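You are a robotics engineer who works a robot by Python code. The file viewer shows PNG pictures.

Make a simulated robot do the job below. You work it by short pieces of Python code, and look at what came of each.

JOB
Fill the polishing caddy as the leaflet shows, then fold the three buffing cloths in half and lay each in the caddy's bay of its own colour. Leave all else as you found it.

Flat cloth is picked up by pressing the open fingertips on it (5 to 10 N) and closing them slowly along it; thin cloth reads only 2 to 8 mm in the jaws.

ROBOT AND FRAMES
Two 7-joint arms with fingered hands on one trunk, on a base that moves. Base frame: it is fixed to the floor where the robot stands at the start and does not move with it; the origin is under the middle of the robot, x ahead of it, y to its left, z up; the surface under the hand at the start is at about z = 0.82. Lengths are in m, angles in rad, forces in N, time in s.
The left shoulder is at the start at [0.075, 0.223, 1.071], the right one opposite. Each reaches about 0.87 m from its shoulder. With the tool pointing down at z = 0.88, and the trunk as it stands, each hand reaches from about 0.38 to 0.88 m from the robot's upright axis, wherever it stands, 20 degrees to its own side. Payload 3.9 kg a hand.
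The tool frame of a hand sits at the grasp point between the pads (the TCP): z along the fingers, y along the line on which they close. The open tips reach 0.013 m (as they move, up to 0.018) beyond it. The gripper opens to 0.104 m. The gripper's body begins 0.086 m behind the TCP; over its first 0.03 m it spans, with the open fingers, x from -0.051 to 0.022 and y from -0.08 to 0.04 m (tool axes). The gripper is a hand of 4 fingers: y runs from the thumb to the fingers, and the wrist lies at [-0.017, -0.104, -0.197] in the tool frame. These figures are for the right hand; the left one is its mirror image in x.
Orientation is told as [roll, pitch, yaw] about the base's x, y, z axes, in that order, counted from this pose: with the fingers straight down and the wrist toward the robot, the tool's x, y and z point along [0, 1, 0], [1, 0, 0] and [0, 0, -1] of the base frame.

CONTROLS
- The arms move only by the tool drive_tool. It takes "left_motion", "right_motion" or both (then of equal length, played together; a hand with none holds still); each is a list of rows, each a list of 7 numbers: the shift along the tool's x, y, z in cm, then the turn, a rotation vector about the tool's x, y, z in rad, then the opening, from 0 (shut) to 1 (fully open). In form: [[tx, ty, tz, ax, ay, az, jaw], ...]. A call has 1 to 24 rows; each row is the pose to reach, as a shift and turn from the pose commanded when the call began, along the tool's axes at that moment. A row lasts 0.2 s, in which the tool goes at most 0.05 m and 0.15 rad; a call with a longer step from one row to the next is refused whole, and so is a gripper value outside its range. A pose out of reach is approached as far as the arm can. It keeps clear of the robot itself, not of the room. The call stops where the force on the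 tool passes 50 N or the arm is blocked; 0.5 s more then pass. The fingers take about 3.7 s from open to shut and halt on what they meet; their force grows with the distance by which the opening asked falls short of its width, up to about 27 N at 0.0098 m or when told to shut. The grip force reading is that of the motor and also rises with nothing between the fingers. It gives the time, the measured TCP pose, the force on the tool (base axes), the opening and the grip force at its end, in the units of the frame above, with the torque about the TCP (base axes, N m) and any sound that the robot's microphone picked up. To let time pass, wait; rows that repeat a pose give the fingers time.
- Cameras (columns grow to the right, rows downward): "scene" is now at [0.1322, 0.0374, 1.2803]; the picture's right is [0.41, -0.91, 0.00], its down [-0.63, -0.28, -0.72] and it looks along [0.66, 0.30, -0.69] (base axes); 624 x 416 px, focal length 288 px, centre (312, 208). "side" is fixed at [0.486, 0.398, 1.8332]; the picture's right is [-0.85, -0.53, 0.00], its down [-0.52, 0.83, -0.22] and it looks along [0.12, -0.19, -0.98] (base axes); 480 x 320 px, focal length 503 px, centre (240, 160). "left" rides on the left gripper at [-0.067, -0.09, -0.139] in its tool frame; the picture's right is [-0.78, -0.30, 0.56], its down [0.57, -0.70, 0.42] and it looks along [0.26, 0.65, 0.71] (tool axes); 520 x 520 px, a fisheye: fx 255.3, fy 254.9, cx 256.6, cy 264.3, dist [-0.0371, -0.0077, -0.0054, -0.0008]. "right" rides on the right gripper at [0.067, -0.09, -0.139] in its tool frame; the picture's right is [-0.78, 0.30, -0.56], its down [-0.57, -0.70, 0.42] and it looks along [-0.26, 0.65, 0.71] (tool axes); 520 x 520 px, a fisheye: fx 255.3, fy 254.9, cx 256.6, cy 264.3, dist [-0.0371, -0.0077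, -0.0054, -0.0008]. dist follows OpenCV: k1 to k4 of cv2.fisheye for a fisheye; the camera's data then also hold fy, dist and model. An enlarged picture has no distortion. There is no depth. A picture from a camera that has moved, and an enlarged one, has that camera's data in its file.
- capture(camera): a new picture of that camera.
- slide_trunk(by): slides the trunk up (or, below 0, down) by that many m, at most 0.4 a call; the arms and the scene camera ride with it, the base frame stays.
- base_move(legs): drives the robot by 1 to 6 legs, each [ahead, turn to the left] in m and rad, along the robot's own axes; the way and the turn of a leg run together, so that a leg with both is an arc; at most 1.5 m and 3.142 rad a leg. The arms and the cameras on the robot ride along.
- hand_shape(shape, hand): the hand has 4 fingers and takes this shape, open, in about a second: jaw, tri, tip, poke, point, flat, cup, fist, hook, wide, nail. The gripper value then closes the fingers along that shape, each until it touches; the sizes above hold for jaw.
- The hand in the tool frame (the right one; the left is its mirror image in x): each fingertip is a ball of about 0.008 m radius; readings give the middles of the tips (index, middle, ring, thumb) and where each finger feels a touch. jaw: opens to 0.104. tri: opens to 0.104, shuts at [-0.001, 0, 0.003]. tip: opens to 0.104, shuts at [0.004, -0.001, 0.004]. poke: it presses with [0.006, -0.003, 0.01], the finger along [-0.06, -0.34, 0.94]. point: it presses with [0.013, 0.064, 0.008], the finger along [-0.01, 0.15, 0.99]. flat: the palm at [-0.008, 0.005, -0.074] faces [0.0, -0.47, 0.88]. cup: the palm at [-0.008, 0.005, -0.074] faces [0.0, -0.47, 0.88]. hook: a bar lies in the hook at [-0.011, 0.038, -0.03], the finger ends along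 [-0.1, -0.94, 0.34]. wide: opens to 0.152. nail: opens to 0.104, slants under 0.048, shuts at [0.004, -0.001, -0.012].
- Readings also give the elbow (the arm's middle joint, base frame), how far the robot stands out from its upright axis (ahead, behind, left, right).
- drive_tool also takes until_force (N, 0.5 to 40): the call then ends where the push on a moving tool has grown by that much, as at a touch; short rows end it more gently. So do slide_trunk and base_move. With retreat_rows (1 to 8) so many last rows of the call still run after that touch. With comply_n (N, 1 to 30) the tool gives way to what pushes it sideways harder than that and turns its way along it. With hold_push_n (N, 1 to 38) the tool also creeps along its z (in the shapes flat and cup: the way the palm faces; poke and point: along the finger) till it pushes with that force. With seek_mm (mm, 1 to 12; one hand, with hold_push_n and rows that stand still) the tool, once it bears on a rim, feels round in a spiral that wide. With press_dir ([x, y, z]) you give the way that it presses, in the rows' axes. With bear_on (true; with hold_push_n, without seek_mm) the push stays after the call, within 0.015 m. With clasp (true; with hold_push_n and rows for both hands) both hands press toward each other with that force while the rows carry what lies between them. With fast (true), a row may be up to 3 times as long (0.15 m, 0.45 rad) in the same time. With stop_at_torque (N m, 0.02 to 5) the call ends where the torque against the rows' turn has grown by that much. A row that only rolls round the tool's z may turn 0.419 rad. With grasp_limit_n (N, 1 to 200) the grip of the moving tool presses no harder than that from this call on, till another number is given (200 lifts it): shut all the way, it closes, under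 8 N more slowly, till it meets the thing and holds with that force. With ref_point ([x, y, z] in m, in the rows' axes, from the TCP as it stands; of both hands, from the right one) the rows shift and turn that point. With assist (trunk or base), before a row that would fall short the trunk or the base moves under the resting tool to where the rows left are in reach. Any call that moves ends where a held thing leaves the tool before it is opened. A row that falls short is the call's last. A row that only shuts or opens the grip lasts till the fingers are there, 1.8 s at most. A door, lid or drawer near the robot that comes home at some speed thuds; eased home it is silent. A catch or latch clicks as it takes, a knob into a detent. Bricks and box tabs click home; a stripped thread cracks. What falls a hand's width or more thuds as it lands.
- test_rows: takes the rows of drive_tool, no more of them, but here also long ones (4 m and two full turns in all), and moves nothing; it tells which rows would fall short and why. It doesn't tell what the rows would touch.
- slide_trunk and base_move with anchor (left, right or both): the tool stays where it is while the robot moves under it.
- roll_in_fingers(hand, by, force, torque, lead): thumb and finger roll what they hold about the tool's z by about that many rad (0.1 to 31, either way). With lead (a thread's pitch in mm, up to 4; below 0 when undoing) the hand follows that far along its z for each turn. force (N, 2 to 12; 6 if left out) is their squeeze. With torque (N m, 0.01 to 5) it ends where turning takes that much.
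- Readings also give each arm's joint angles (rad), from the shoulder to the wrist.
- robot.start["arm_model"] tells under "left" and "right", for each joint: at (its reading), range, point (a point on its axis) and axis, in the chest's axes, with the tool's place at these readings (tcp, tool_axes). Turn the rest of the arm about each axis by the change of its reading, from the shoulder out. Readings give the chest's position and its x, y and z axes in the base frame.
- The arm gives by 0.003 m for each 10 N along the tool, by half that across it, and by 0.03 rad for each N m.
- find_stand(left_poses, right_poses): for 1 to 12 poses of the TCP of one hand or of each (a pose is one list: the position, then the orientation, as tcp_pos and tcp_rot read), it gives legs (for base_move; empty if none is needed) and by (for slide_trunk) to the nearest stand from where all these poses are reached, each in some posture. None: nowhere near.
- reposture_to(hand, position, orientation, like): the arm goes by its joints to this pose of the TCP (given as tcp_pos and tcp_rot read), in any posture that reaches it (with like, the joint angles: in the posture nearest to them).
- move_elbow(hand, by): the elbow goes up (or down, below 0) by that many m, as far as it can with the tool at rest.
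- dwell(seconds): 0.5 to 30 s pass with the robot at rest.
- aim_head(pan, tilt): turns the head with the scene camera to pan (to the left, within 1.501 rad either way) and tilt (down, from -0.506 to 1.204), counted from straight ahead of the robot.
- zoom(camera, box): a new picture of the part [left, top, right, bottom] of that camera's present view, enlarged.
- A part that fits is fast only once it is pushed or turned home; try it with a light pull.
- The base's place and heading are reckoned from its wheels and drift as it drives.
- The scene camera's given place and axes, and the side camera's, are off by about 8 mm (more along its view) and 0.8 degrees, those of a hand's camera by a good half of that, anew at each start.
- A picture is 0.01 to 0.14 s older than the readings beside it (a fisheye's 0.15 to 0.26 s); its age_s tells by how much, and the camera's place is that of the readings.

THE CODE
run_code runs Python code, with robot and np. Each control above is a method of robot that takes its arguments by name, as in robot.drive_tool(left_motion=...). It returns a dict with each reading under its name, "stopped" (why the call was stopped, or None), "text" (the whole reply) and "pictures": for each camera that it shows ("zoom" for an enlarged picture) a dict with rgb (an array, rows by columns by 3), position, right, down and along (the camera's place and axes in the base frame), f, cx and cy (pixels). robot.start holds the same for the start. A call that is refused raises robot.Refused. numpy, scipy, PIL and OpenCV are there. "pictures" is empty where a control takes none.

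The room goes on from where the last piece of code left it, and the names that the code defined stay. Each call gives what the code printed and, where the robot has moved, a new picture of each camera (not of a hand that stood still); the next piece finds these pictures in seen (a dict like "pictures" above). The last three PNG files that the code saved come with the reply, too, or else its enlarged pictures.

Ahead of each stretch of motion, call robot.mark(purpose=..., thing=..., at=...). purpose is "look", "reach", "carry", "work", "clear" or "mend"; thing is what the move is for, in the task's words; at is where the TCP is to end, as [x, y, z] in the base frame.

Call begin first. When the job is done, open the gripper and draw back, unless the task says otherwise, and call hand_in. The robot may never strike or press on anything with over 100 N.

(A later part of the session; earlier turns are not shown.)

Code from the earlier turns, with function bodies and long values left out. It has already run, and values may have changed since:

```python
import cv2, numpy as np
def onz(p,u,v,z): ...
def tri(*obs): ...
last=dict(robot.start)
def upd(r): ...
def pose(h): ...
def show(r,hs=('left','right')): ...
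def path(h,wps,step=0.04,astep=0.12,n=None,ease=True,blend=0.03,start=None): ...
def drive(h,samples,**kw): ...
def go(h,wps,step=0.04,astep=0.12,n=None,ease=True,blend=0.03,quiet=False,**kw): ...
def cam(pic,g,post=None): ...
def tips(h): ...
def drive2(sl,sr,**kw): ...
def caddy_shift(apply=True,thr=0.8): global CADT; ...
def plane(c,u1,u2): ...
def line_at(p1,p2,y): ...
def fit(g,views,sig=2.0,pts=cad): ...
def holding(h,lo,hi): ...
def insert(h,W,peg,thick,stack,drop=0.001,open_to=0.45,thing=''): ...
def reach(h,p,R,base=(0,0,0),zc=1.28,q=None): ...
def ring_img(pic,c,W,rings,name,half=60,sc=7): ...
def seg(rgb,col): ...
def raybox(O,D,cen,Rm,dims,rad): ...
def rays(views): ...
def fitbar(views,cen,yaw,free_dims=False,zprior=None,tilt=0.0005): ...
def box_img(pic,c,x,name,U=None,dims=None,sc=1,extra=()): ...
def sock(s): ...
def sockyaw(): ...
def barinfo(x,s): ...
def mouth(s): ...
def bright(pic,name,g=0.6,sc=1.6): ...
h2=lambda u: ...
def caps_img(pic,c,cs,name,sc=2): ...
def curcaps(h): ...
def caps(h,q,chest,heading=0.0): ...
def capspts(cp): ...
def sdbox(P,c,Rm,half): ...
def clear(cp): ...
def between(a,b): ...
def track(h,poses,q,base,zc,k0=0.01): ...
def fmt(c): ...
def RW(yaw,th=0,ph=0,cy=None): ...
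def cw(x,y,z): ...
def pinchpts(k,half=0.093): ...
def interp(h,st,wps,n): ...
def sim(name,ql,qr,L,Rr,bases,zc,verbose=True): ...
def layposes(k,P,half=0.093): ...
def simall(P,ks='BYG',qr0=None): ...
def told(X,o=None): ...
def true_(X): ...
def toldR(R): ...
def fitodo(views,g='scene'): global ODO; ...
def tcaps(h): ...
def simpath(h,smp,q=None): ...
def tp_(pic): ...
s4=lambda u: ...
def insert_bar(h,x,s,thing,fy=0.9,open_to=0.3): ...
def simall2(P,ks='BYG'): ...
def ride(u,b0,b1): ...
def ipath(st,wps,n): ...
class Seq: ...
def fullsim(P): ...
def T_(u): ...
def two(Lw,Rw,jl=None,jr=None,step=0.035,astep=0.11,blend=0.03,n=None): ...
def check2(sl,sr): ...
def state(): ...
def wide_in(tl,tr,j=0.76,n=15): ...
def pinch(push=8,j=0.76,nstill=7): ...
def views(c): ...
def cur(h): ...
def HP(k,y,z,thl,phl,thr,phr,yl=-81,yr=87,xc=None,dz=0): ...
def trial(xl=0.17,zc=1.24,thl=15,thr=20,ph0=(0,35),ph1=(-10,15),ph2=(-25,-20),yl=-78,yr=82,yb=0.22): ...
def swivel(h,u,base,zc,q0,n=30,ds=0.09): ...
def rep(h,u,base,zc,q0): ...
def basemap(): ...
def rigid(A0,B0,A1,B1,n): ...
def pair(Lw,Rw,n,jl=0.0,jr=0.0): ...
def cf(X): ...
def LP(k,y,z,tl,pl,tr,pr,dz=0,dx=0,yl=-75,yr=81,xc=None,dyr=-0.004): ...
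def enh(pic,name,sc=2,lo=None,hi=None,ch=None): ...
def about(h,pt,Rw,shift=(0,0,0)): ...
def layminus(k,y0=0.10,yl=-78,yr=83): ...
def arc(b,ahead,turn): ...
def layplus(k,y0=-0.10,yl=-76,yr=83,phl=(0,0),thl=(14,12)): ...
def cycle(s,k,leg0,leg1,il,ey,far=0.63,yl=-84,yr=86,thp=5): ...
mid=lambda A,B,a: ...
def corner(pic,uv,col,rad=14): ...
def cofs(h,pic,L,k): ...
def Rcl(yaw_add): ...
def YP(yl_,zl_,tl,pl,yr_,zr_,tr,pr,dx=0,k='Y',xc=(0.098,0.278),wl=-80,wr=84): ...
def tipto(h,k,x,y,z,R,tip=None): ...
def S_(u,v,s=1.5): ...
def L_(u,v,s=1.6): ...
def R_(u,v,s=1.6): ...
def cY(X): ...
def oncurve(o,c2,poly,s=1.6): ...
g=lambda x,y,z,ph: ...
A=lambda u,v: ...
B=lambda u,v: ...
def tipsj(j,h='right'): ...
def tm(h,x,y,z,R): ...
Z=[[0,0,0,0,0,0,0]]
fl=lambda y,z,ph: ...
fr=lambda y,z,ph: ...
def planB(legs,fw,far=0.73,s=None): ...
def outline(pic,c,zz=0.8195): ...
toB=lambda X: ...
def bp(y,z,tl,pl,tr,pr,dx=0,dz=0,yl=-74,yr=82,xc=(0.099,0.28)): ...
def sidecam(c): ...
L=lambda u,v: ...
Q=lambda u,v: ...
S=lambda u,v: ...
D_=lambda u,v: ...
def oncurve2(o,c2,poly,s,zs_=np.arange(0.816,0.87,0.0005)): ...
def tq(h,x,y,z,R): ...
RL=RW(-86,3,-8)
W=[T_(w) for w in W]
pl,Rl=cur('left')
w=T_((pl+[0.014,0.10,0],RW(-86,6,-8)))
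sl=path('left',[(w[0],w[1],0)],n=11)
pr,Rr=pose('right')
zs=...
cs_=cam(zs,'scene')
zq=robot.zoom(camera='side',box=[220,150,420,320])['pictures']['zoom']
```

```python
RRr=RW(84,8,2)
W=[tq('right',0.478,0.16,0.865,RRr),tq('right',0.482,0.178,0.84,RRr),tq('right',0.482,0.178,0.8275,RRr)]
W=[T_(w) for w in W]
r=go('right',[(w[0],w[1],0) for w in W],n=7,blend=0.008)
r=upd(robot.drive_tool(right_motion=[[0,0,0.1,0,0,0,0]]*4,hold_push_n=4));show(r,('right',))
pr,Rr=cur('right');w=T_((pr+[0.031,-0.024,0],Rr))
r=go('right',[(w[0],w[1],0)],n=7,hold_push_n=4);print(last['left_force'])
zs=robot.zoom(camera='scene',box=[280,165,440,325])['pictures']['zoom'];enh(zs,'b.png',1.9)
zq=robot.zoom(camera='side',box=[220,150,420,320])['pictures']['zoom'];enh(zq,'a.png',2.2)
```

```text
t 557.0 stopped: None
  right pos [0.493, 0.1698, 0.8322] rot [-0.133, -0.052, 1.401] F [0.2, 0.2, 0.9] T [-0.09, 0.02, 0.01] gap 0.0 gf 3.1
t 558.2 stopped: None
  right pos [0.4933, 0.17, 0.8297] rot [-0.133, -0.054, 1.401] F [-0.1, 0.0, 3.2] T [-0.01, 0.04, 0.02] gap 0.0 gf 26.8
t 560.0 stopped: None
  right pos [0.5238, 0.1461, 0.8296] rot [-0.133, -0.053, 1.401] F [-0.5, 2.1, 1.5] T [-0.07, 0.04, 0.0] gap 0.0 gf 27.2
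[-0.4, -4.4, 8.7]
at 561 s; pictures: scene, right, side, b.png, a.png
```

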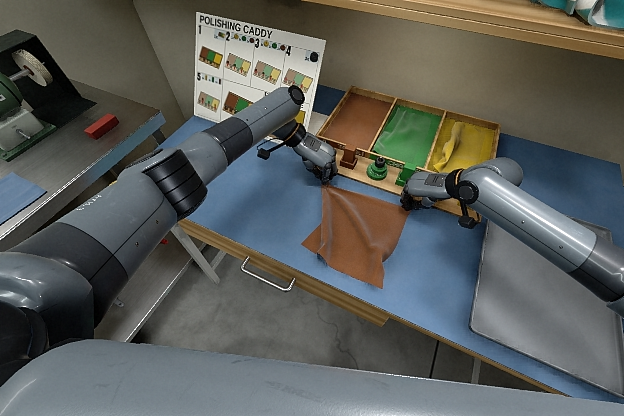

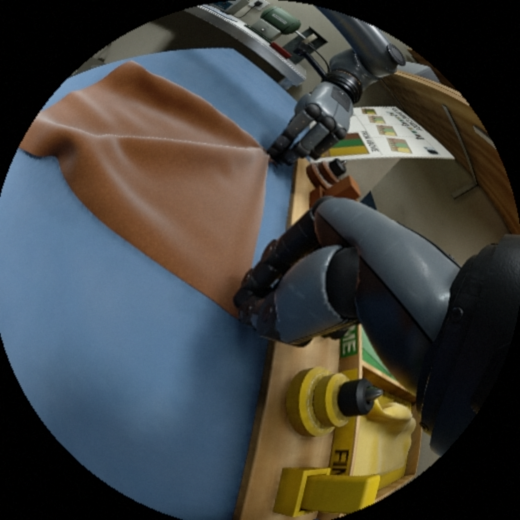

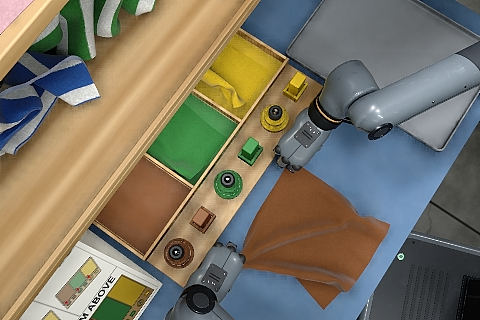

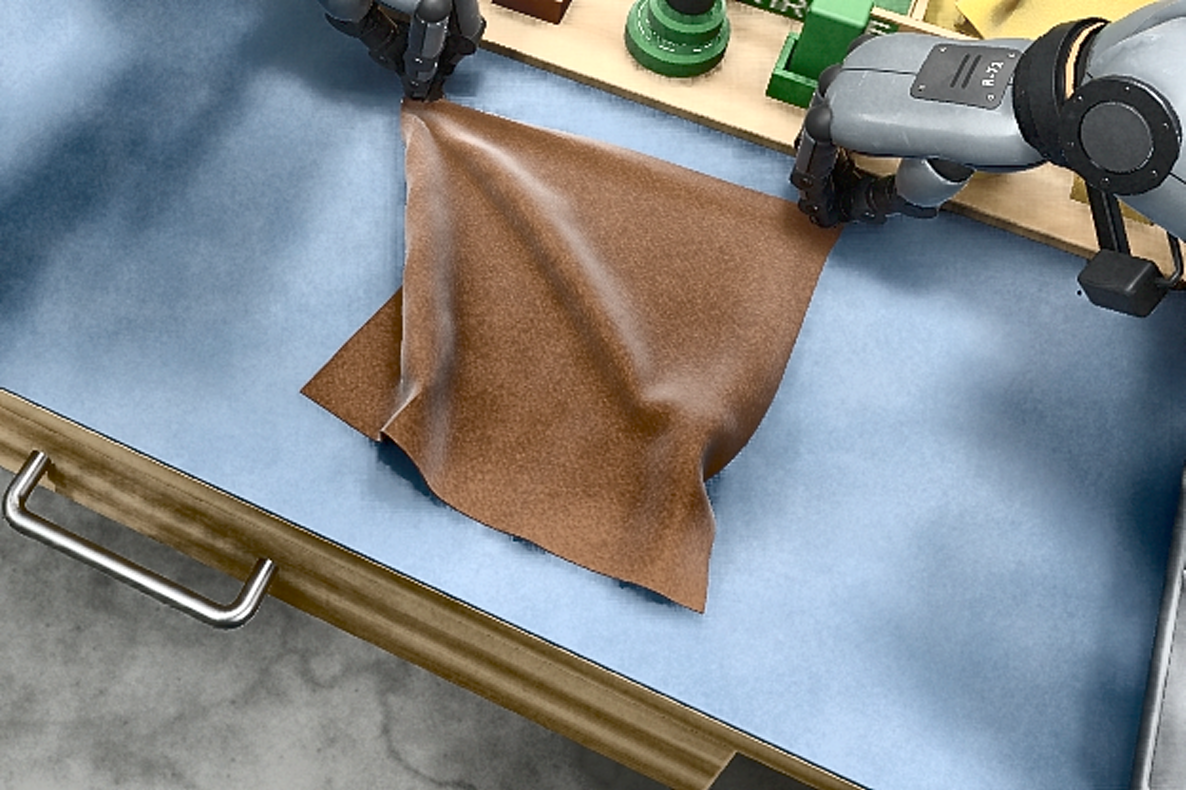

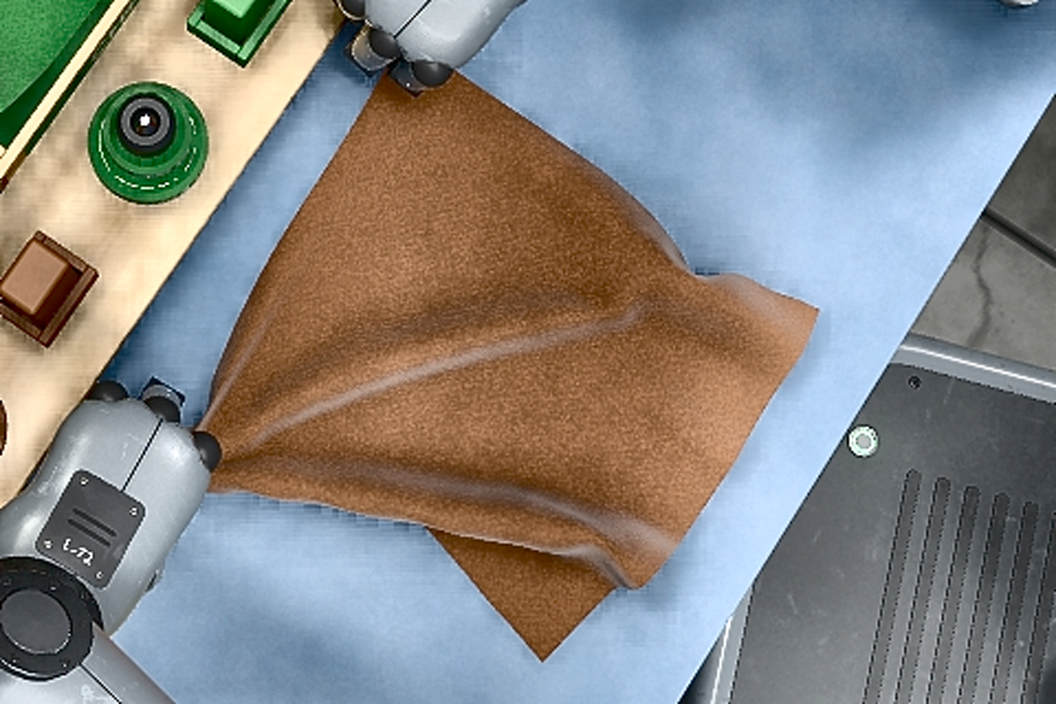

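```python
import inspect
zs=robot.zoom(camera='scene',box=[280,165,440,325])['pictures']['zoom']
zd=robot.zoom(camera='side',box=[220,150,420,320])['pictures']['zoom']
enh(zs,'a.png',sc=1.5);enh(zd,'b.png',sc=1.5)
print(zs['rgb'].shape,zd['rgb'].shape)
show(last)
```

```text
(416, 624, 3) (320, 480, 3)
t 560.0 stopped: None
  left pos [0.5251, 0.3917, 0.83] rot [0.094, -0.147, -1.565] F [-0.4, -4.4, 8.7] T [-0.07, 0.05, 0.05] gap 0.0 gf 27.0
  right pos [0.5238, 0.1461, 0.8296] rot [-0.133, -0.053, 1.401] F [-0.5, 2.1, 1.5] T [-0.07, 0.04, 0.0] gap 0.0 gf 27.2
at 563 s; pictures: a.png, b.png
```

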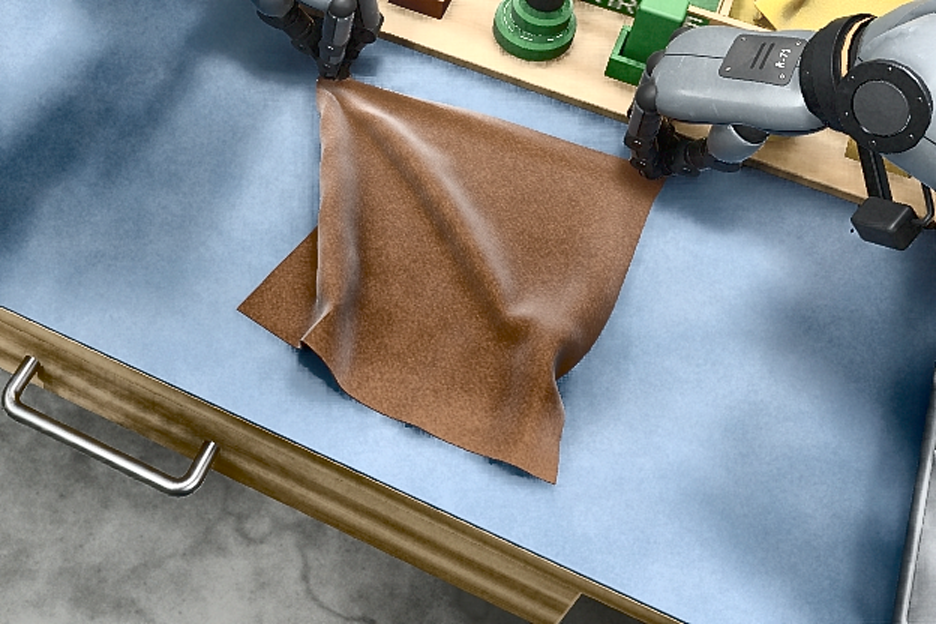

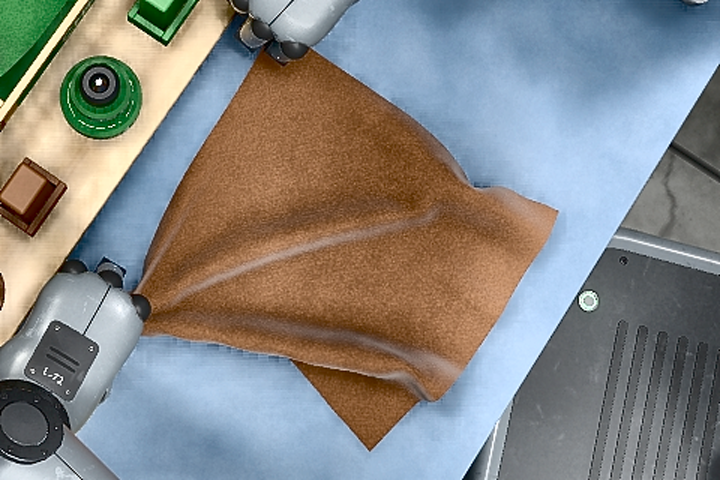

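```python
cs=cam(zs,'scene');cd=sidecam(cam(zd,'side'))
for nm,a,b in (('NL',(237,310),(370,451)),('NR',(555,484),(558,210)),('pleat end',(301,343),(432,402))):
    X,res=tri((cs,a[0]/1.5,a[1]/1.5),(cd,b[0]/1.5,b[1]/1.5))
    print(nm,np.round(true_(X),4),res,np.round(true_(onz(cs,a[0]/1.5,a[1]/1.5,0.82)),4),np.round(true_(onz(cd,b[0]/1.5,b[1]/1.5,0.82)),4))
for nm,a in (('NL edge up',(316,229)),('NL edge near',(299,346)),('FL',(317,81))):
    print(nm,np.round(true_(onz(cs,a[0]/1.5,a[1]/1.5,0.82)),4))
state()
print(last['left_fingertips'],last['right_fingertips'])
```

```text
NL [0.3169 0.3733 0.814 ] [0.0006 0.0006] [0.3139 0.3723 0.82  ] [0.3182 0.3729 0.82  ]
NR [0.2869 0.1602 0.8167] [0.0002 0.0002] [0.2854 0.1606 0.82  ] [0.2876 0.1608 0.82  ]
pleat end [0.3015 0.3236 0.8366] [0. 0.] [0.309  0.3267 0.82  ] [0.2983 0.3223 0.82  ]
NL edge up [0.3882 0.35   0.82  ]
NL edge near [0.3066 0.3271 0.82  ]
FL [0.5036 0.3977 0.82  ]
L [1.045, 0.351, -0.873, 0.7, 1.829, -1.26, -1.637] row 0.031(palm2) 
R [0.424, 0.974, -0.745, 1.784, 1.236, -0.764, -0.564] row 0.019(palm2) (np.float64(0.154), 'fing', 'fing') [-0.0733, 0.1691, 1.2425]
[[-0.0067, 0.0038, 0.005], [0.012, 0.0021, 0.0041], [0.0292, -0.0041, -0.0647], [0.0022, -0.0007, 0.0]] [[0.0069, 0.0075, 0.0033], [-0.0112, 0.0006, 0.0028], [-0.03, -0.0049, -0.064], [0.0002, 0.0006, 0.0003]]
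at 563 s; pictures: none, as the robot has not moved
```

```python
cl,cr=cur('left'),cur('right')
for RL,RRr in ((RW(-86,0,0),RW(84,0,0)),(RW(-75,0,0),RW(75,0,0)),(RW(-80,-8,0),RW(80,-10,0))):
    L1=tq('left',0.323,0.360,0.834,RL);R1=tq('right',0.297,0.173,0.834,RRr)
    up=lambda u,dz:(u[0]+[0,0,dz],u[1])
    Lw=[up(cl,0.02),(cl[0]*0.7+L1[0]*0.3+[0,0,0.045],mid(cl[1],RL,.3)),(cl[0]*0.15+L1[0]*0.85+[0,0.006,0.04],mid(cl[1],RL,.85)),up(L1,0.015),L1]
    Rw=[up(cr,0.02),(cr[0]*0.7+R1[0]*0.3+[0,0,0.045],mid(cr[1],RRr,.3)),(cr[0]*0.15+R1[0]*0.85+[0,0,0.04],mid(cr[1],RRr,.85)),up(R1,0.015),R1]
    sl,sr=pair(Lw,Rw,11)
    print(check2(sl,sr))
```

```text
model    err 0.000 0.000 marg 0.60 0.11 Lrow 0.034(palm2) Rrow 0.023(palm2)
      [ 0.7   0.91 -1.04  1.9   1.58 -1.05 -0.97] [ 0.04  1.07 -0.8   2.37  0.74 -0.85 -0.07]
11 every row is in reach
True
model    err 0.000 0.000 marg 0.52 0.09 Lrow 0.034(palm2) Rrow 0.023(palm2)
      [ 0.66  0.96 -1.05  1.97  1.46 -0.93 -0.75] [-0.03  1.03 -0.79  2.38  0.55 -0.87  0.12]
11 every row is in reach
True
model    err 0.000 0.000 marg 0.67 0.17 Lrow 0.034(palm2) Rrow 0.023(palm2)
      [ 0.74  0.87 -1.05  1.83  1.62 -1.1  -0.84] [ 0.11  1.08 -0.77  2.31  0.97 -0.88 -0.04]
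11 every row is in reach
True
at 565 s; pictures: scene, side
```

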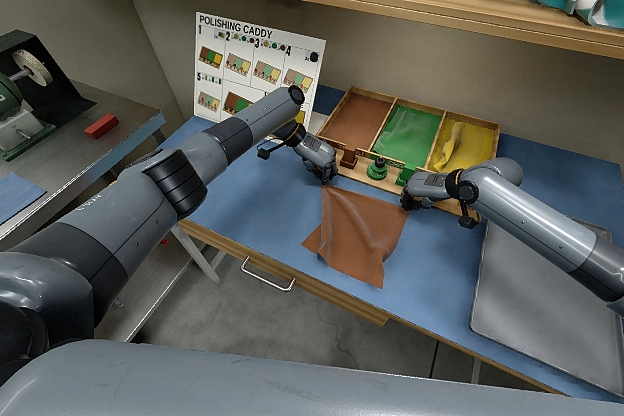

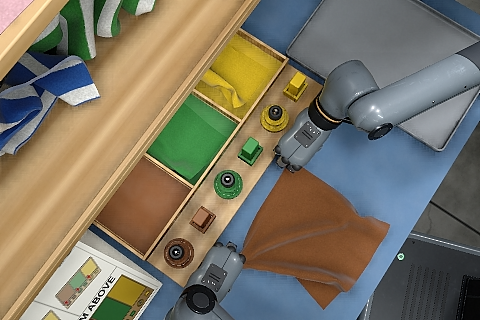

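```python
RL,RRr=RW(-80,2,-8),RW(82,-2,2)
L1=tq('left',0.3235,0.3605,0.836,RL);R1=tq('right',0.297,0.174,0.836,RRr)
Lw=[up(cl,0.02),(cl[0]*0.7+L1[0]*0.3+[0,0.005,0.045],mid(cl[1],RL,.3)),(cl[0]*0.15+L1[0]*0.85+[0,0.01,0.04],mid(cl[1],RL,.85)),(L1[0]+[0,0.004,0.015],RL),L1]
Rw=[up(cr,0.02),(cr[0]*0.7+R1[0]*0.3+[0,0,0.045],mid(cr[1],RRr,.3)),(cr[0]*0.15+R1[0]*0.85+[0,0,0.04],mid(cr[1],RRr,.85)),up(R1,0.015),R1]
sl,sr=pair(Lw,Rw,11)
if check2(sl,sr):
    robot.mark(purpose='mend',thing='brown buffing cloth: near corners',at=told(L1[0]).tolist())
    drive2(sl,sr)
    zs=robot.zoom(camera='scene',box=[280,165,440,325])['pictures']['zoom']
    zd=robot.zoom(camera='side',box=[220,150,420,320])['pictures']['zoom']
    enh(zs,'a.png',sc=1.5);enh(zd,'b.png',sc=1.5)
```

```text
model    err 0.000 0.000 marg 0.59 0.12 Lrow 0.034(palm2) Rrow 0.023(palm2)
      [ 0.59  0.94 -0.94  1.9   1.67 -0.96 -1.03] [ 0.02  1.08 -0.77  2.36  0.78 -0.81 -0.06]
11 every row is in reach
t 570.5 stopped: None
  left pos [0.3377, 0.3648, 0.8347] rot [0.012, -0.135, -1.455] F [-0.3, 0.1, 0.2] T [0.05, -0.04, 0.04] gap 0.0 gf 3.0
  right pos [0.3082, 0.1676, 0.8389] rot [0.039, -0.03, 1.375] F [0.4, 0.0, 0.4] T [-0.03, 0.05, 0.02] gap 0.0 gf 26.3
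at 571 s; pictures: scene, right, left, side, a.png, b.png
```

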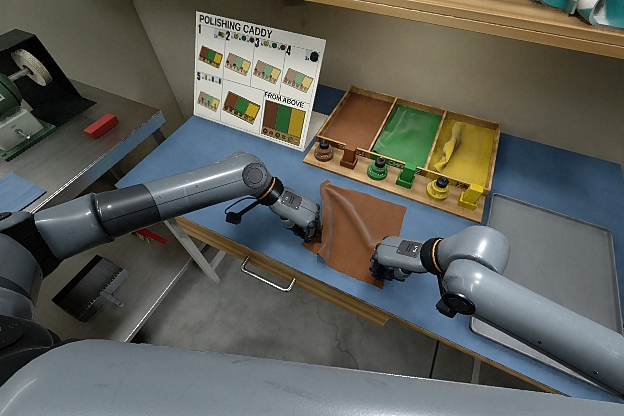

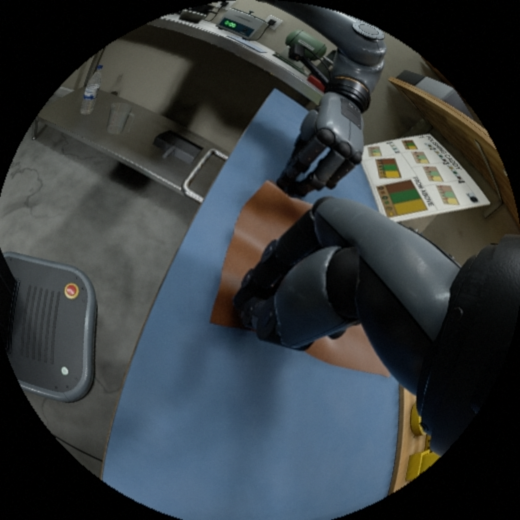

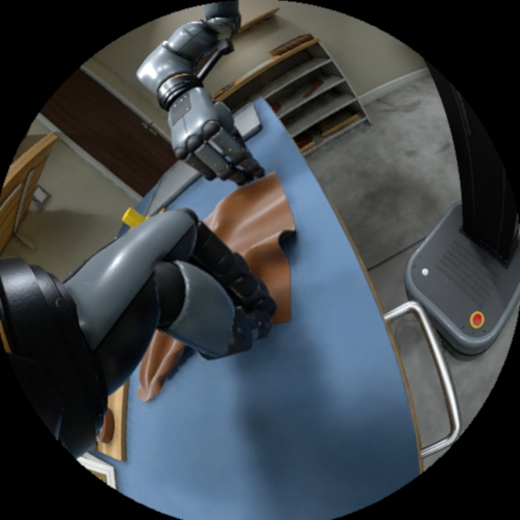

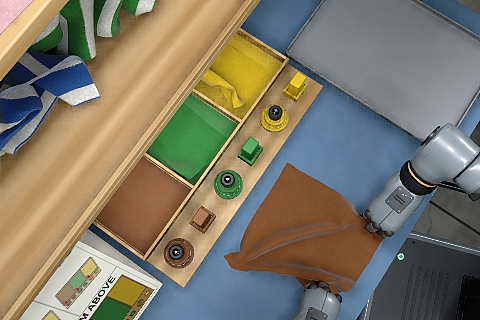

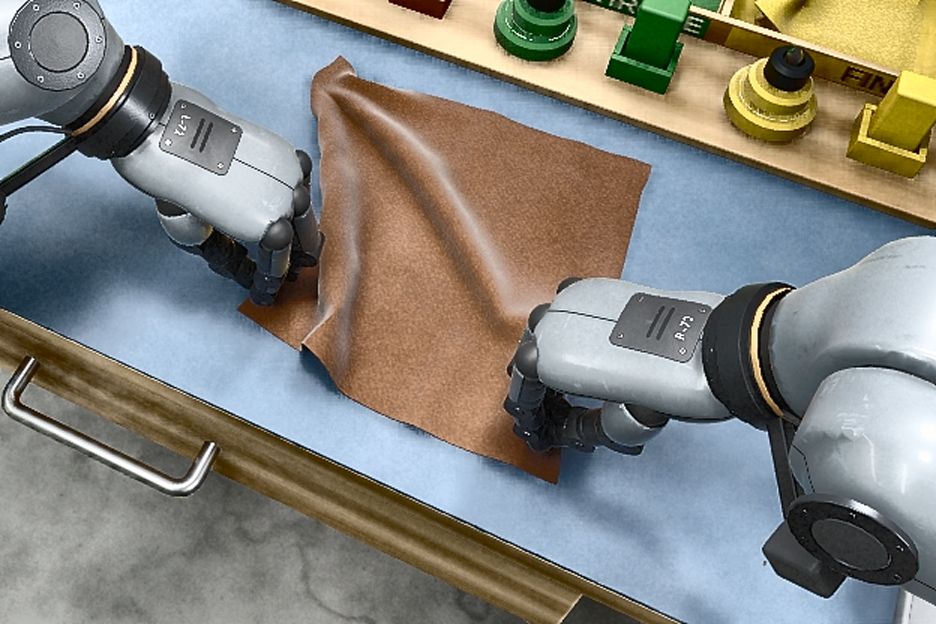

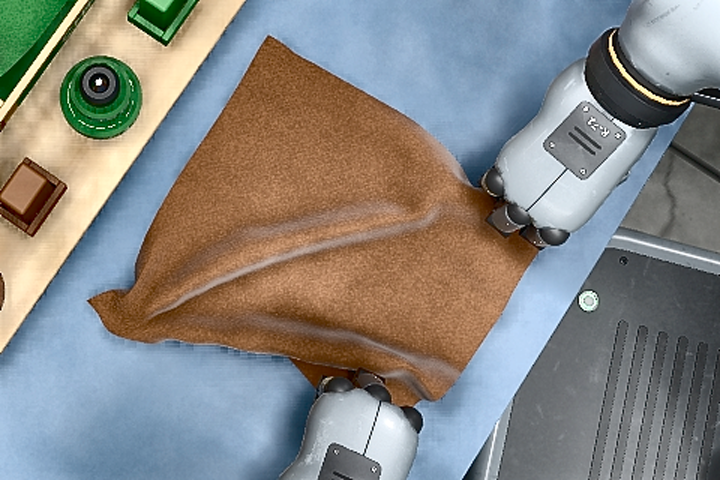

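```python
cs=cam(zs,'scene');cd=sidecam(cam(zd,'side'))
for nm,a,b in (('FR',(651,165),(269,36)),('FL',(341,56),(87,300))):
    X,res=tri((cs,a[0]/1.5,a[1]/1.5),(cd,b[0]/1.5,b[1]/1.5))
    print(nm,np.round(true_(X),4),res,np.round(true_(onz(cs,a[0]/1.5,a[1]/1.5,0.82)),4),np.round(true_(onz(cd,b[0]/1.5,b[1]/1.5,0.82)),4))
print([np.round(true_(t),4) for t in tips('left')],[np.round(true_(t),4) for t in tips('right')])
print(last['left_fingertips'])
zl=robot.zoom(camera='left',box=[110,250,330,470])['pictures']['zoom'];enh(zl,'c.png',sc=1.5)
```

```text
FR [0.5248 0.162  0.8205] [0.0008 0.0008] [0.5249 0.1627 0.82  ] [0.525  0.1611 0.82  ]
FL [0.5355 0.3911 0.8162] [0.0012 0.0012] [0.532  0.3911 0.82  ] [0.5358 0.39   0.82  ]
[array([0.3241, 0.3603, 0.8307]), array([0.3422, 0.363 , 0.831 ]), array([0.3567, 0.3838, 0.8938]), array([0.3303, 0.3716, 0.8344])] [array([0.2985, 0.1776, 0.8361]), array([0.3149, 0.1688, 0.8352]), array([0.3353, 0.1572, 0.9016]), array([0.3044, 0.1687, 0.8392])]
[[-0.0067, 0.0049, 0.0046], [0.0116, 0.0047, 0.0045], [0.0295, -0.0054, -0.06], [0.001, -0.0049, -0.0004]]
at 571 s; pictures: c.png
```

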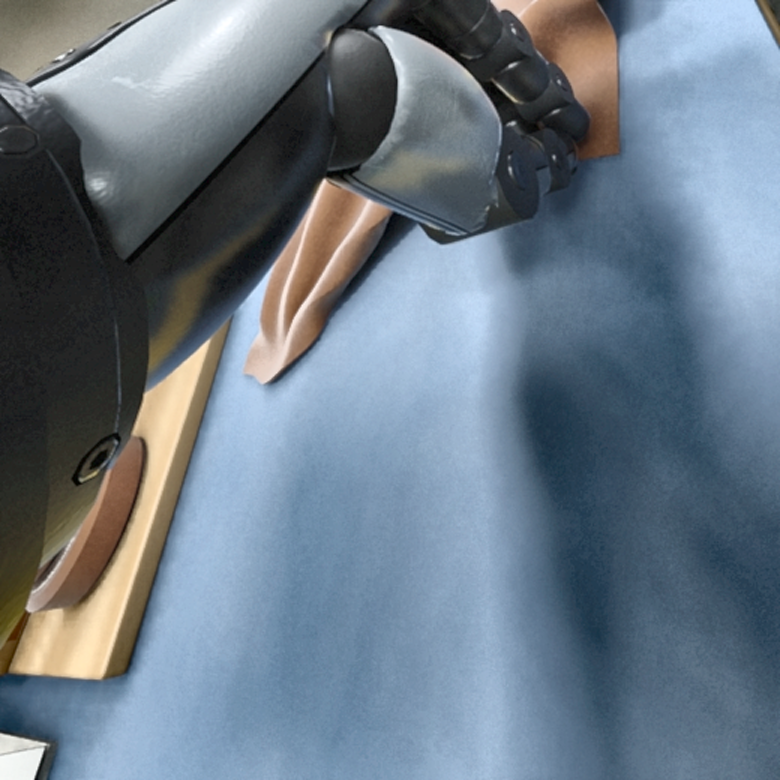

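```python
cl,cr=cur('left'),cur('right')
sl,sr=pair([up(cl,-0.003)],[up(cr,-0.008)],2)
drive2(sl,sr)
r=upd(robot.drive_tool(left_motion=Z*4,right_motion=Z*4,hold_push_n=4));show(r)
cl,cr=cur('left'),cur('right')
sl,sr=pair([(cl[0]+[-0.032,0.036,0],cl[1])],[(cr[0]+[-0.010,-0.005,0],cr[1])],8)
robot.mark(purpose='mend',thing='brown buffing cloth: draw the near corners flat',at=sl[-1][0].tolist())
drive2(sl,sr,hold_push_n=4)
zs=robot.zoom(camera='scene',box=[280,165,440,325])['pictures']['zoom']
zd=robot.zoom(camera='side',box=[220,150,420,320])['pictures']['zoom']
enh(zs,'a.png',sc=1.5);enh(zd,'b.png',sc=1.5)
```

```text
t 571.4 stopped: None
  left pos [0.3382, 0.3649, 0.8319] rot [0.012, -0.135, -1.455] F [-0.5, 0.0, 0.1] T [0.05, -0.06, 0.06] gap 0.0 gf 21.1
  right pos [0.3076, 0.1672, 0.8312] rot [0.039, -0.03, 1.375] F [0.4, 0.1, 0.6] T [-0.07, 0.05, 0.03] gap 0.0 gf 26.9
t 572.5 stopped: None
  left pos [0.3385, 0.3645, 0.8301] rot [0.012, -0.136, -1.455] F [-0.9, 0.8, 4.3] T [0.02, -0.03, 0.04] gap 0.0 gf 26.7
  right pos [0.3079, 0.1671, 0.8294] rot [0.036, -0.032, 1.375] F [0.8, -1.0, 4.0] T [-0.02, 0.07, 0.04] gap 0.0 gf 26.9
t 574.5 stopped: None
  left pos [0.3086, 0.3987, 0.8301] rot [0.016, -0.14, -1.454] F [2.1, -2.4, 5.6] T [0.0, -0.08, 0.07] gap 0.0 gf 27.6
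  right pos [0.2993, 0.1628, 0.8295] rot [0.035, -0.033, 1.375] F [3.0, 1.3, 4.3] T [0.0, 0.02, 0.0] gap 0.0 gf 27.2
at 575 s; pictures: scene, right, left, side, a.png, b.png
```

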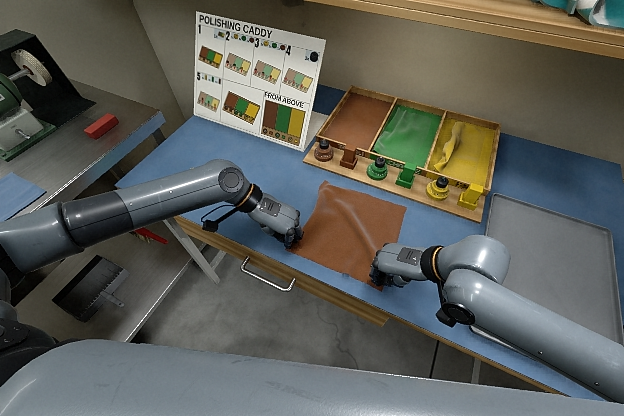

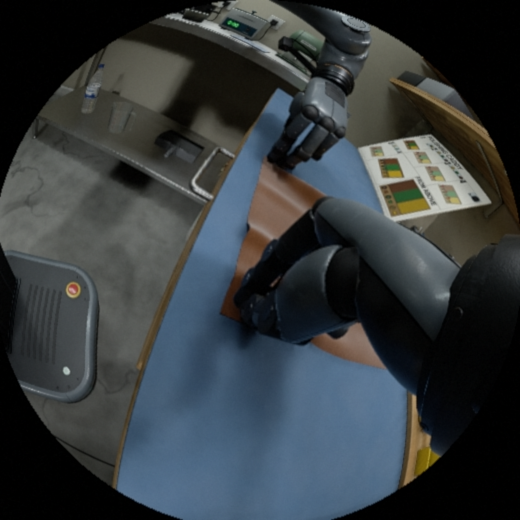

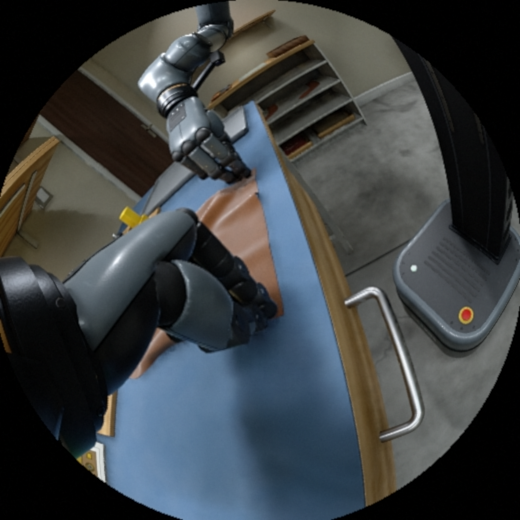

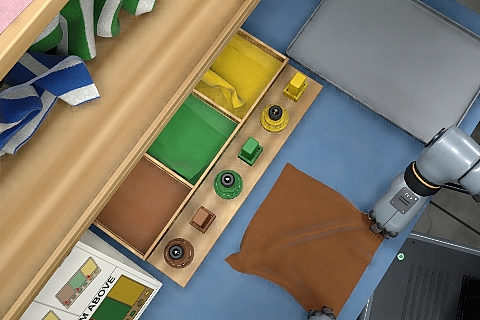

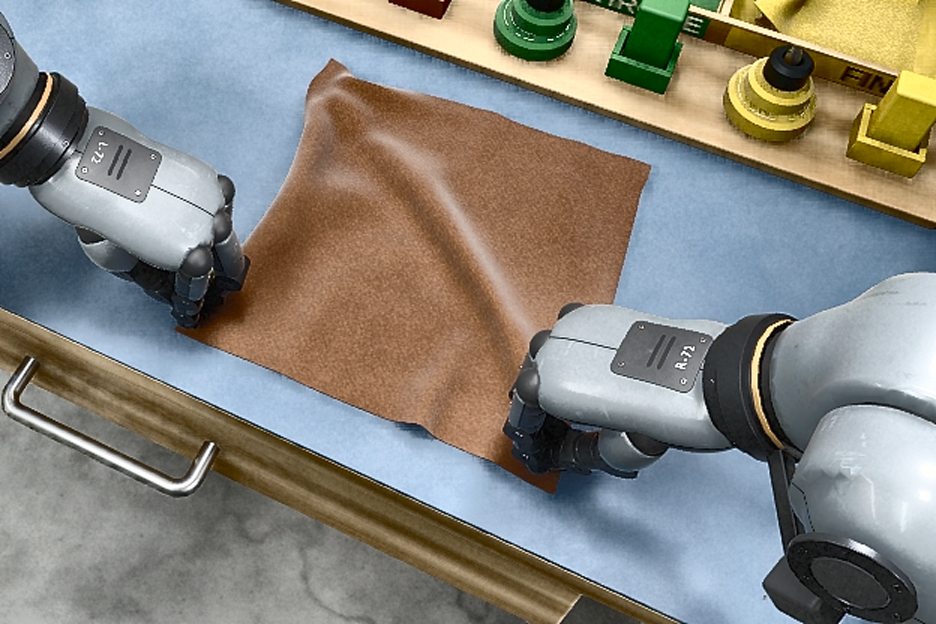

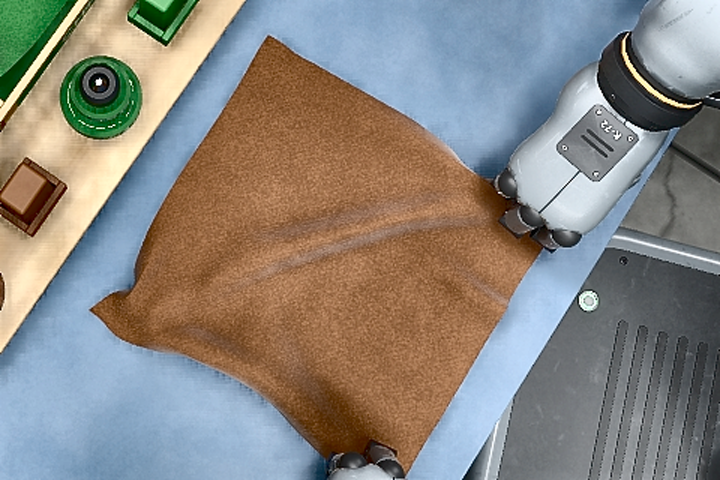

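```python
z1=robot.zoom(camera='scene',box=[305,170,365,210])['pictures']['zoom']
z2=robot.zoom(camera='side',box=[215,235,290,285])['pictures']['zoom']
enh(z1,'a.png',sc=1.5);enh(z2,'b.png',sc=1.8)
cs=cam(zs,'scene');cd=sidecam(cam(zd,'side'))
for nm,p in (('FR',(269,36)),('far',(215,125)),('far',(170,195)),('far',(140,255)),('far',(134,288)),('FL',(90,310)),('left',(125,340)),('left',(190,357)),('left',(260,395)),('left',(320,450)),('near',(410,465)),('near',(505,310)),('right',(400,112)),('right',(465,168))):
    print(nm,np.round(true_(onz(cd,p[0]/1.5,p[1]/1.5,0.82)),4))
for nm,p in (('NL',(176,329)),('NR',(555,492))):
    print(nm,np.round(true_(onz(cs,p[0]/1.5,p[1]/1.5,0.82)),4))
```

```text
FR [0.525  0.1611 0.82  ]
far [0.5242 0.2375 0.82  ]
far [0.5252 0.2972 0.82  ]
far [0.5209 0.3441 0.82  ]
far [0.5124 0.3656 0.82  ]
FL [0.5303 0.3946 0.82  ]
left [0.4989 0.399  0.82  ]
left [0.4547 0.3848 0.82  ]
left [0.4006 0.381  0.82  ]
left [0.3473 0.3904 0.82  ]
near [0.2906 0.3664 0.82  ]
near [0.2858 0.2414 0.82  ]
right [0.4168 0.1592 0.82  ]
right [0.3577 0.1696 0.82  ]
NL [0.2875 0.4013 0.82  ]
NR [0.2815 0.1598 0.82  ]
at 577 s; pictures: a.png, b.png
```

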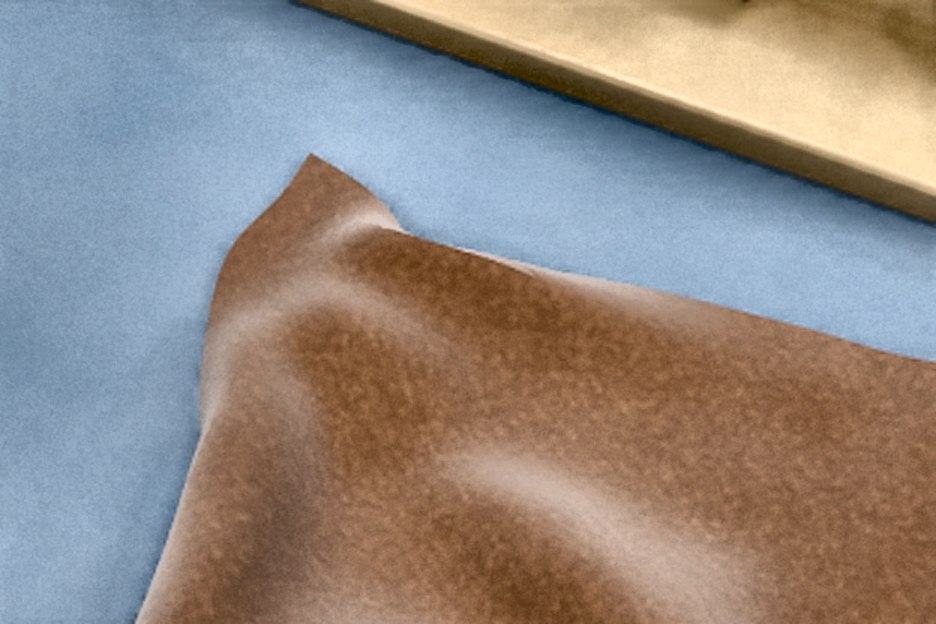

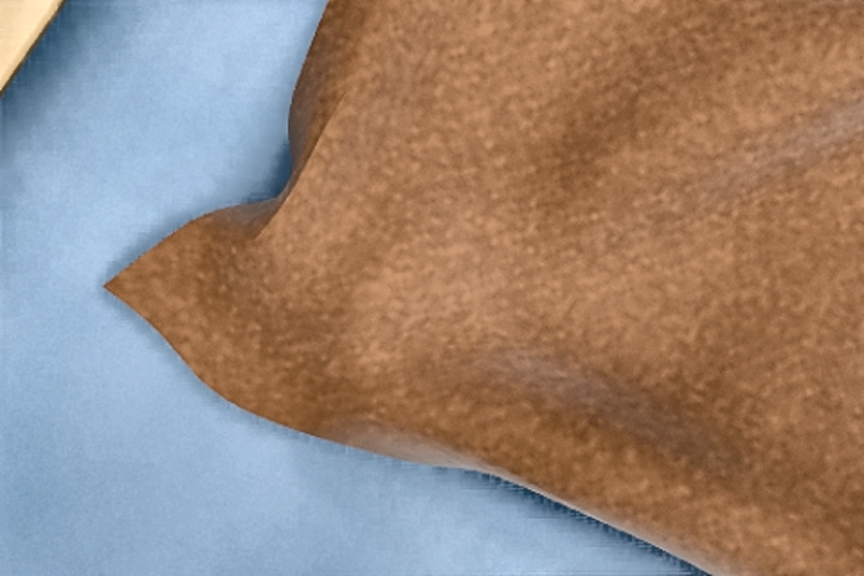

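```python
cl,cr=cur('left'),cur('right')
sl,sr=pair([(cl[0]+[-0.003,0.008,0],cl[1])],[(cr[0]+[-0.002,-0.001,0],cr[1])],3)
drive2(sl,sr,hold_push_n=4)
cl,cr=cur('left'),cur('right')
RL,RRr=RW(-86,4,-6),RW(84,2,2)
L1=tq('left',0.503,0.387,0.833,RL);R1=tq('right',0.372,0.181,0.836,RRr)
Lw=[up(cl,0.02),(cl[0]*0.7+L1[0]*0.3+[0,0.005,0.035],mid(cl[1],RL,.3)),(cl[0]*0.15+L1[0]*0.85+[0,0.004,0.035],mid(cl[1],RL,.85)),(L1[0]+[0,0.002,0.015],RL),L1]
Rw=[up(cr,0.02),(cr[0]*0.7+R1[0]*0.3+[0,0,0.03],mid(cr[1],RRr,.3)),(cr[0]*0.15+R1[0]*0.85+[0,0,0.03],mid(cr[1],RRr,.85)),up(R1,0.015),R1]
sl,sr=pair(Lw,Rw,10)
if check2(sl,sr):
    robot.mark(purpose='mend',thing='brown buffing cloth: far-left corner and right hem',at=told(L1[0]).tolist())
    drive2(sl,sr)
    zs=robot.zoom(camera='scene',box=[280,165,440,325])['pictures']['zoom']
    zd=robot.zoom(camera='side',box=[220,150,420,320])['pictures']['zoom']
    enh(zs,'a.png',sc=1.5);enh(zd,'b.png',sc=1.5)
```

```text
t 579.7 stopped: None
  left pos [0.3048, 0.4065, 0.8299] rot [0.014, -0.141, -1.456] F [1.4, -3.0, 5.9] T [-0.08, -0.06, 0.07] gap 0.0 gf 27.1
  right pos [0.2969, 0.1614, 0.8294] rot [0.035, -0.035, 1.376] F [3.1, 1.7, 4.3] T [-0.02, 0.05, 0.01] gap 0.0 gf 27.3
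model    err 0.000 0.000 marg 0.53 0.10 Lrow 0.036(palm2)
      [ 1.02  0.4  -0.9   0.84  1.79 -1.25 -1.52] [ 0.19  1.04 -0.76  2.2   0.94 -0.81 -0.21]
10 every row is in reach
t 582.4 stopped: None
  left pos [0.5172, 0.3878, 0.8342] rot [0.058, -0.11, -1.557] F [-0.4, 0.2, 0.4] T [0.03, -0.05, 0.06] gap 0.0 gf 21.5
  right pos [0.3815, 0.1735, 0.8383] rot [-0.023, -0.032, 1.398] F [0.3, 0.3, 0.5] T [-0.07, 0.03, 0.02] gap 0.0011 gf 2.9
at 582 s; pictures: scene, right, left, side, a.png, b.png
```

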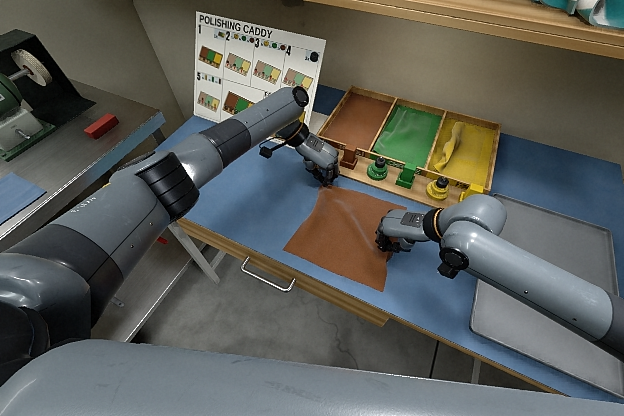

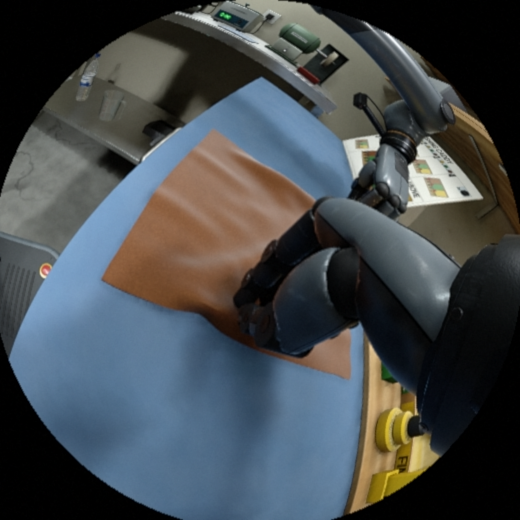

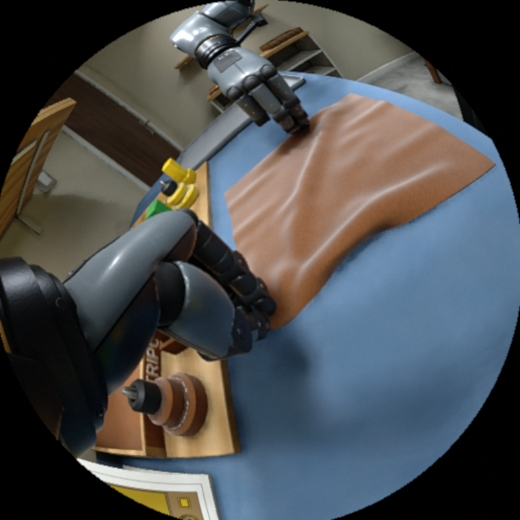

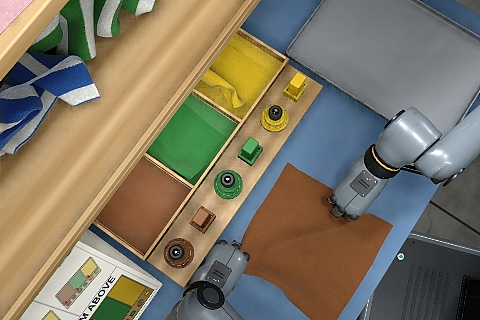

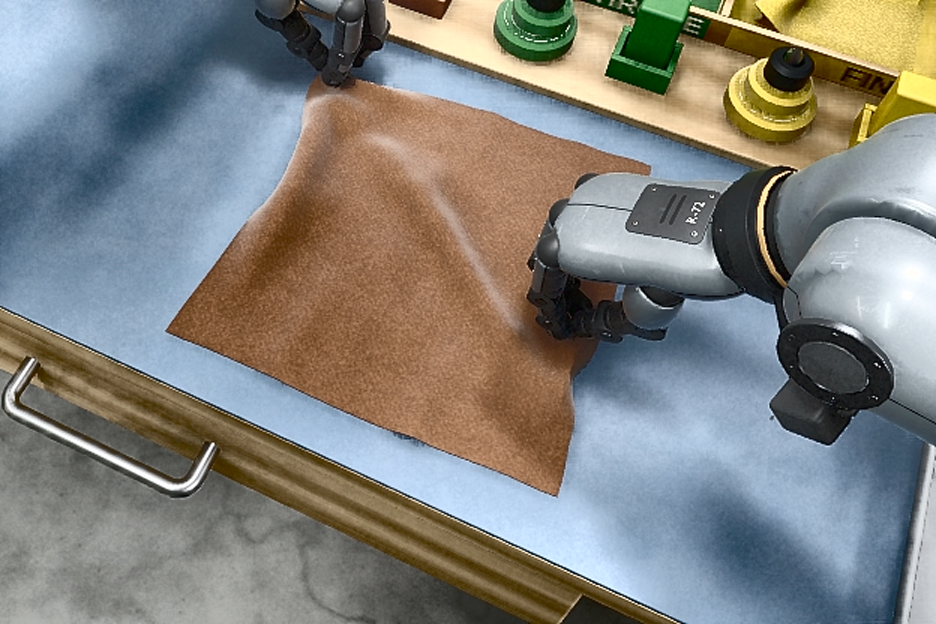

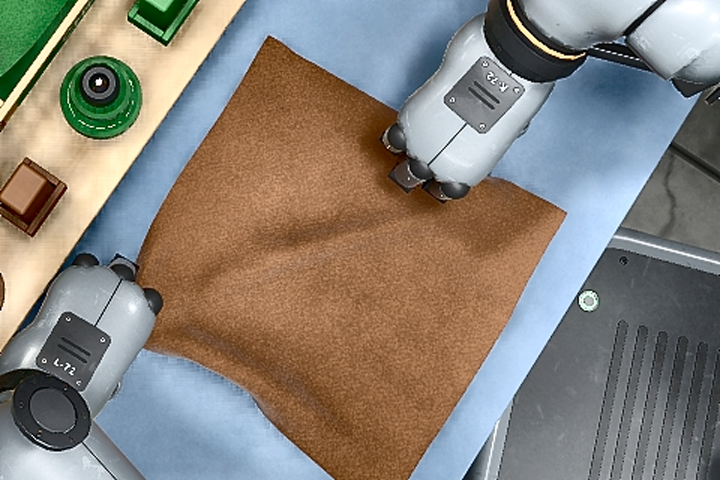

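```python
cl,cr=cur('left'),cur('right')
sl,sr=pair([up(cl,-0.003)],[up(cr,-0.007)],2)
drive2(sl,sr)
r=upd(robot.drive_tool(left_motion=Z*4,right_motion=Z*4,hold_push_n=4));show(r)
cl,cr=cur('left'),cur('right')
sl,sr=pair([(cl[0]+[0.002,0.021,0],cl[1])],[(cr[0]+[0.0,-0.011,0],cr[1])],6)
robot.mark(purpose='mend',thing='brown buffing cloth: draw the far-left corner flat',at=sl[-1][0].tolist())
drive2(sl,sr,hold_push_n=4)
zs=robot.zoom(camera='scene',box=[280,165,440,325])['pictures']['zoom']
zd=robot.zoom(camera='side',box=[220,150,420,320])['pictures']['zoom']
enh(zs,'a.png',sc=1.5);enh(zd,'b.png',sc=1.5)
```

```text
t 583.3 stopped: None
  left pos [0.5176, 0.3875, 0.8312] rot [0.058, -0.108, -1.557] F [-0.3, 0.3, 0.2] T [0.03, -0.04, 0.04] gap 0.0 gf 26.5
  right pos [0.3818, 0.1738, 0.831] rot [-0.022, -0.03, 1.398] F [0.2, 0.2, 0.8] T [-0.08, 0.02, 0.01] gap 0.0 gf 26.6
t 584.4 stopped: None
  left pos [0.5174, 0.3875, 0.8299] rot [0.059, -0.108, -1.557] F [-1.2, 0.8, 4.5] T [0.0, -0.02, 0.04] gap 0.0 gf 26.7
  right pos [0.3816, 0.1737, 0.8292] rot [-0.024, -0.031, 1.398] F [0.7, -0.1, 2.7] T [-0.07, 0.0, -0.01] gap 0.0 gf 27.3
t 586.0 stopped: None
  left pos [0.52, 0.4057, 0.8299] rot [0.06, -0.113, -1.559] F [-1.0, -3.7, 5.0] T [-0.03, -0.04, 0.06] gap 0.0 gf 26.6
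  right pos [0.3807, 0.164, 0.8289] rot [-0.023, -0.037, 1.398] F [0.3, 3.0, 4.2] T [0.02, 0.06, 0.02] gap 0.0 gf 26.7
at 586 s; pictures: scene, right, left, side, a.png, b.png
```

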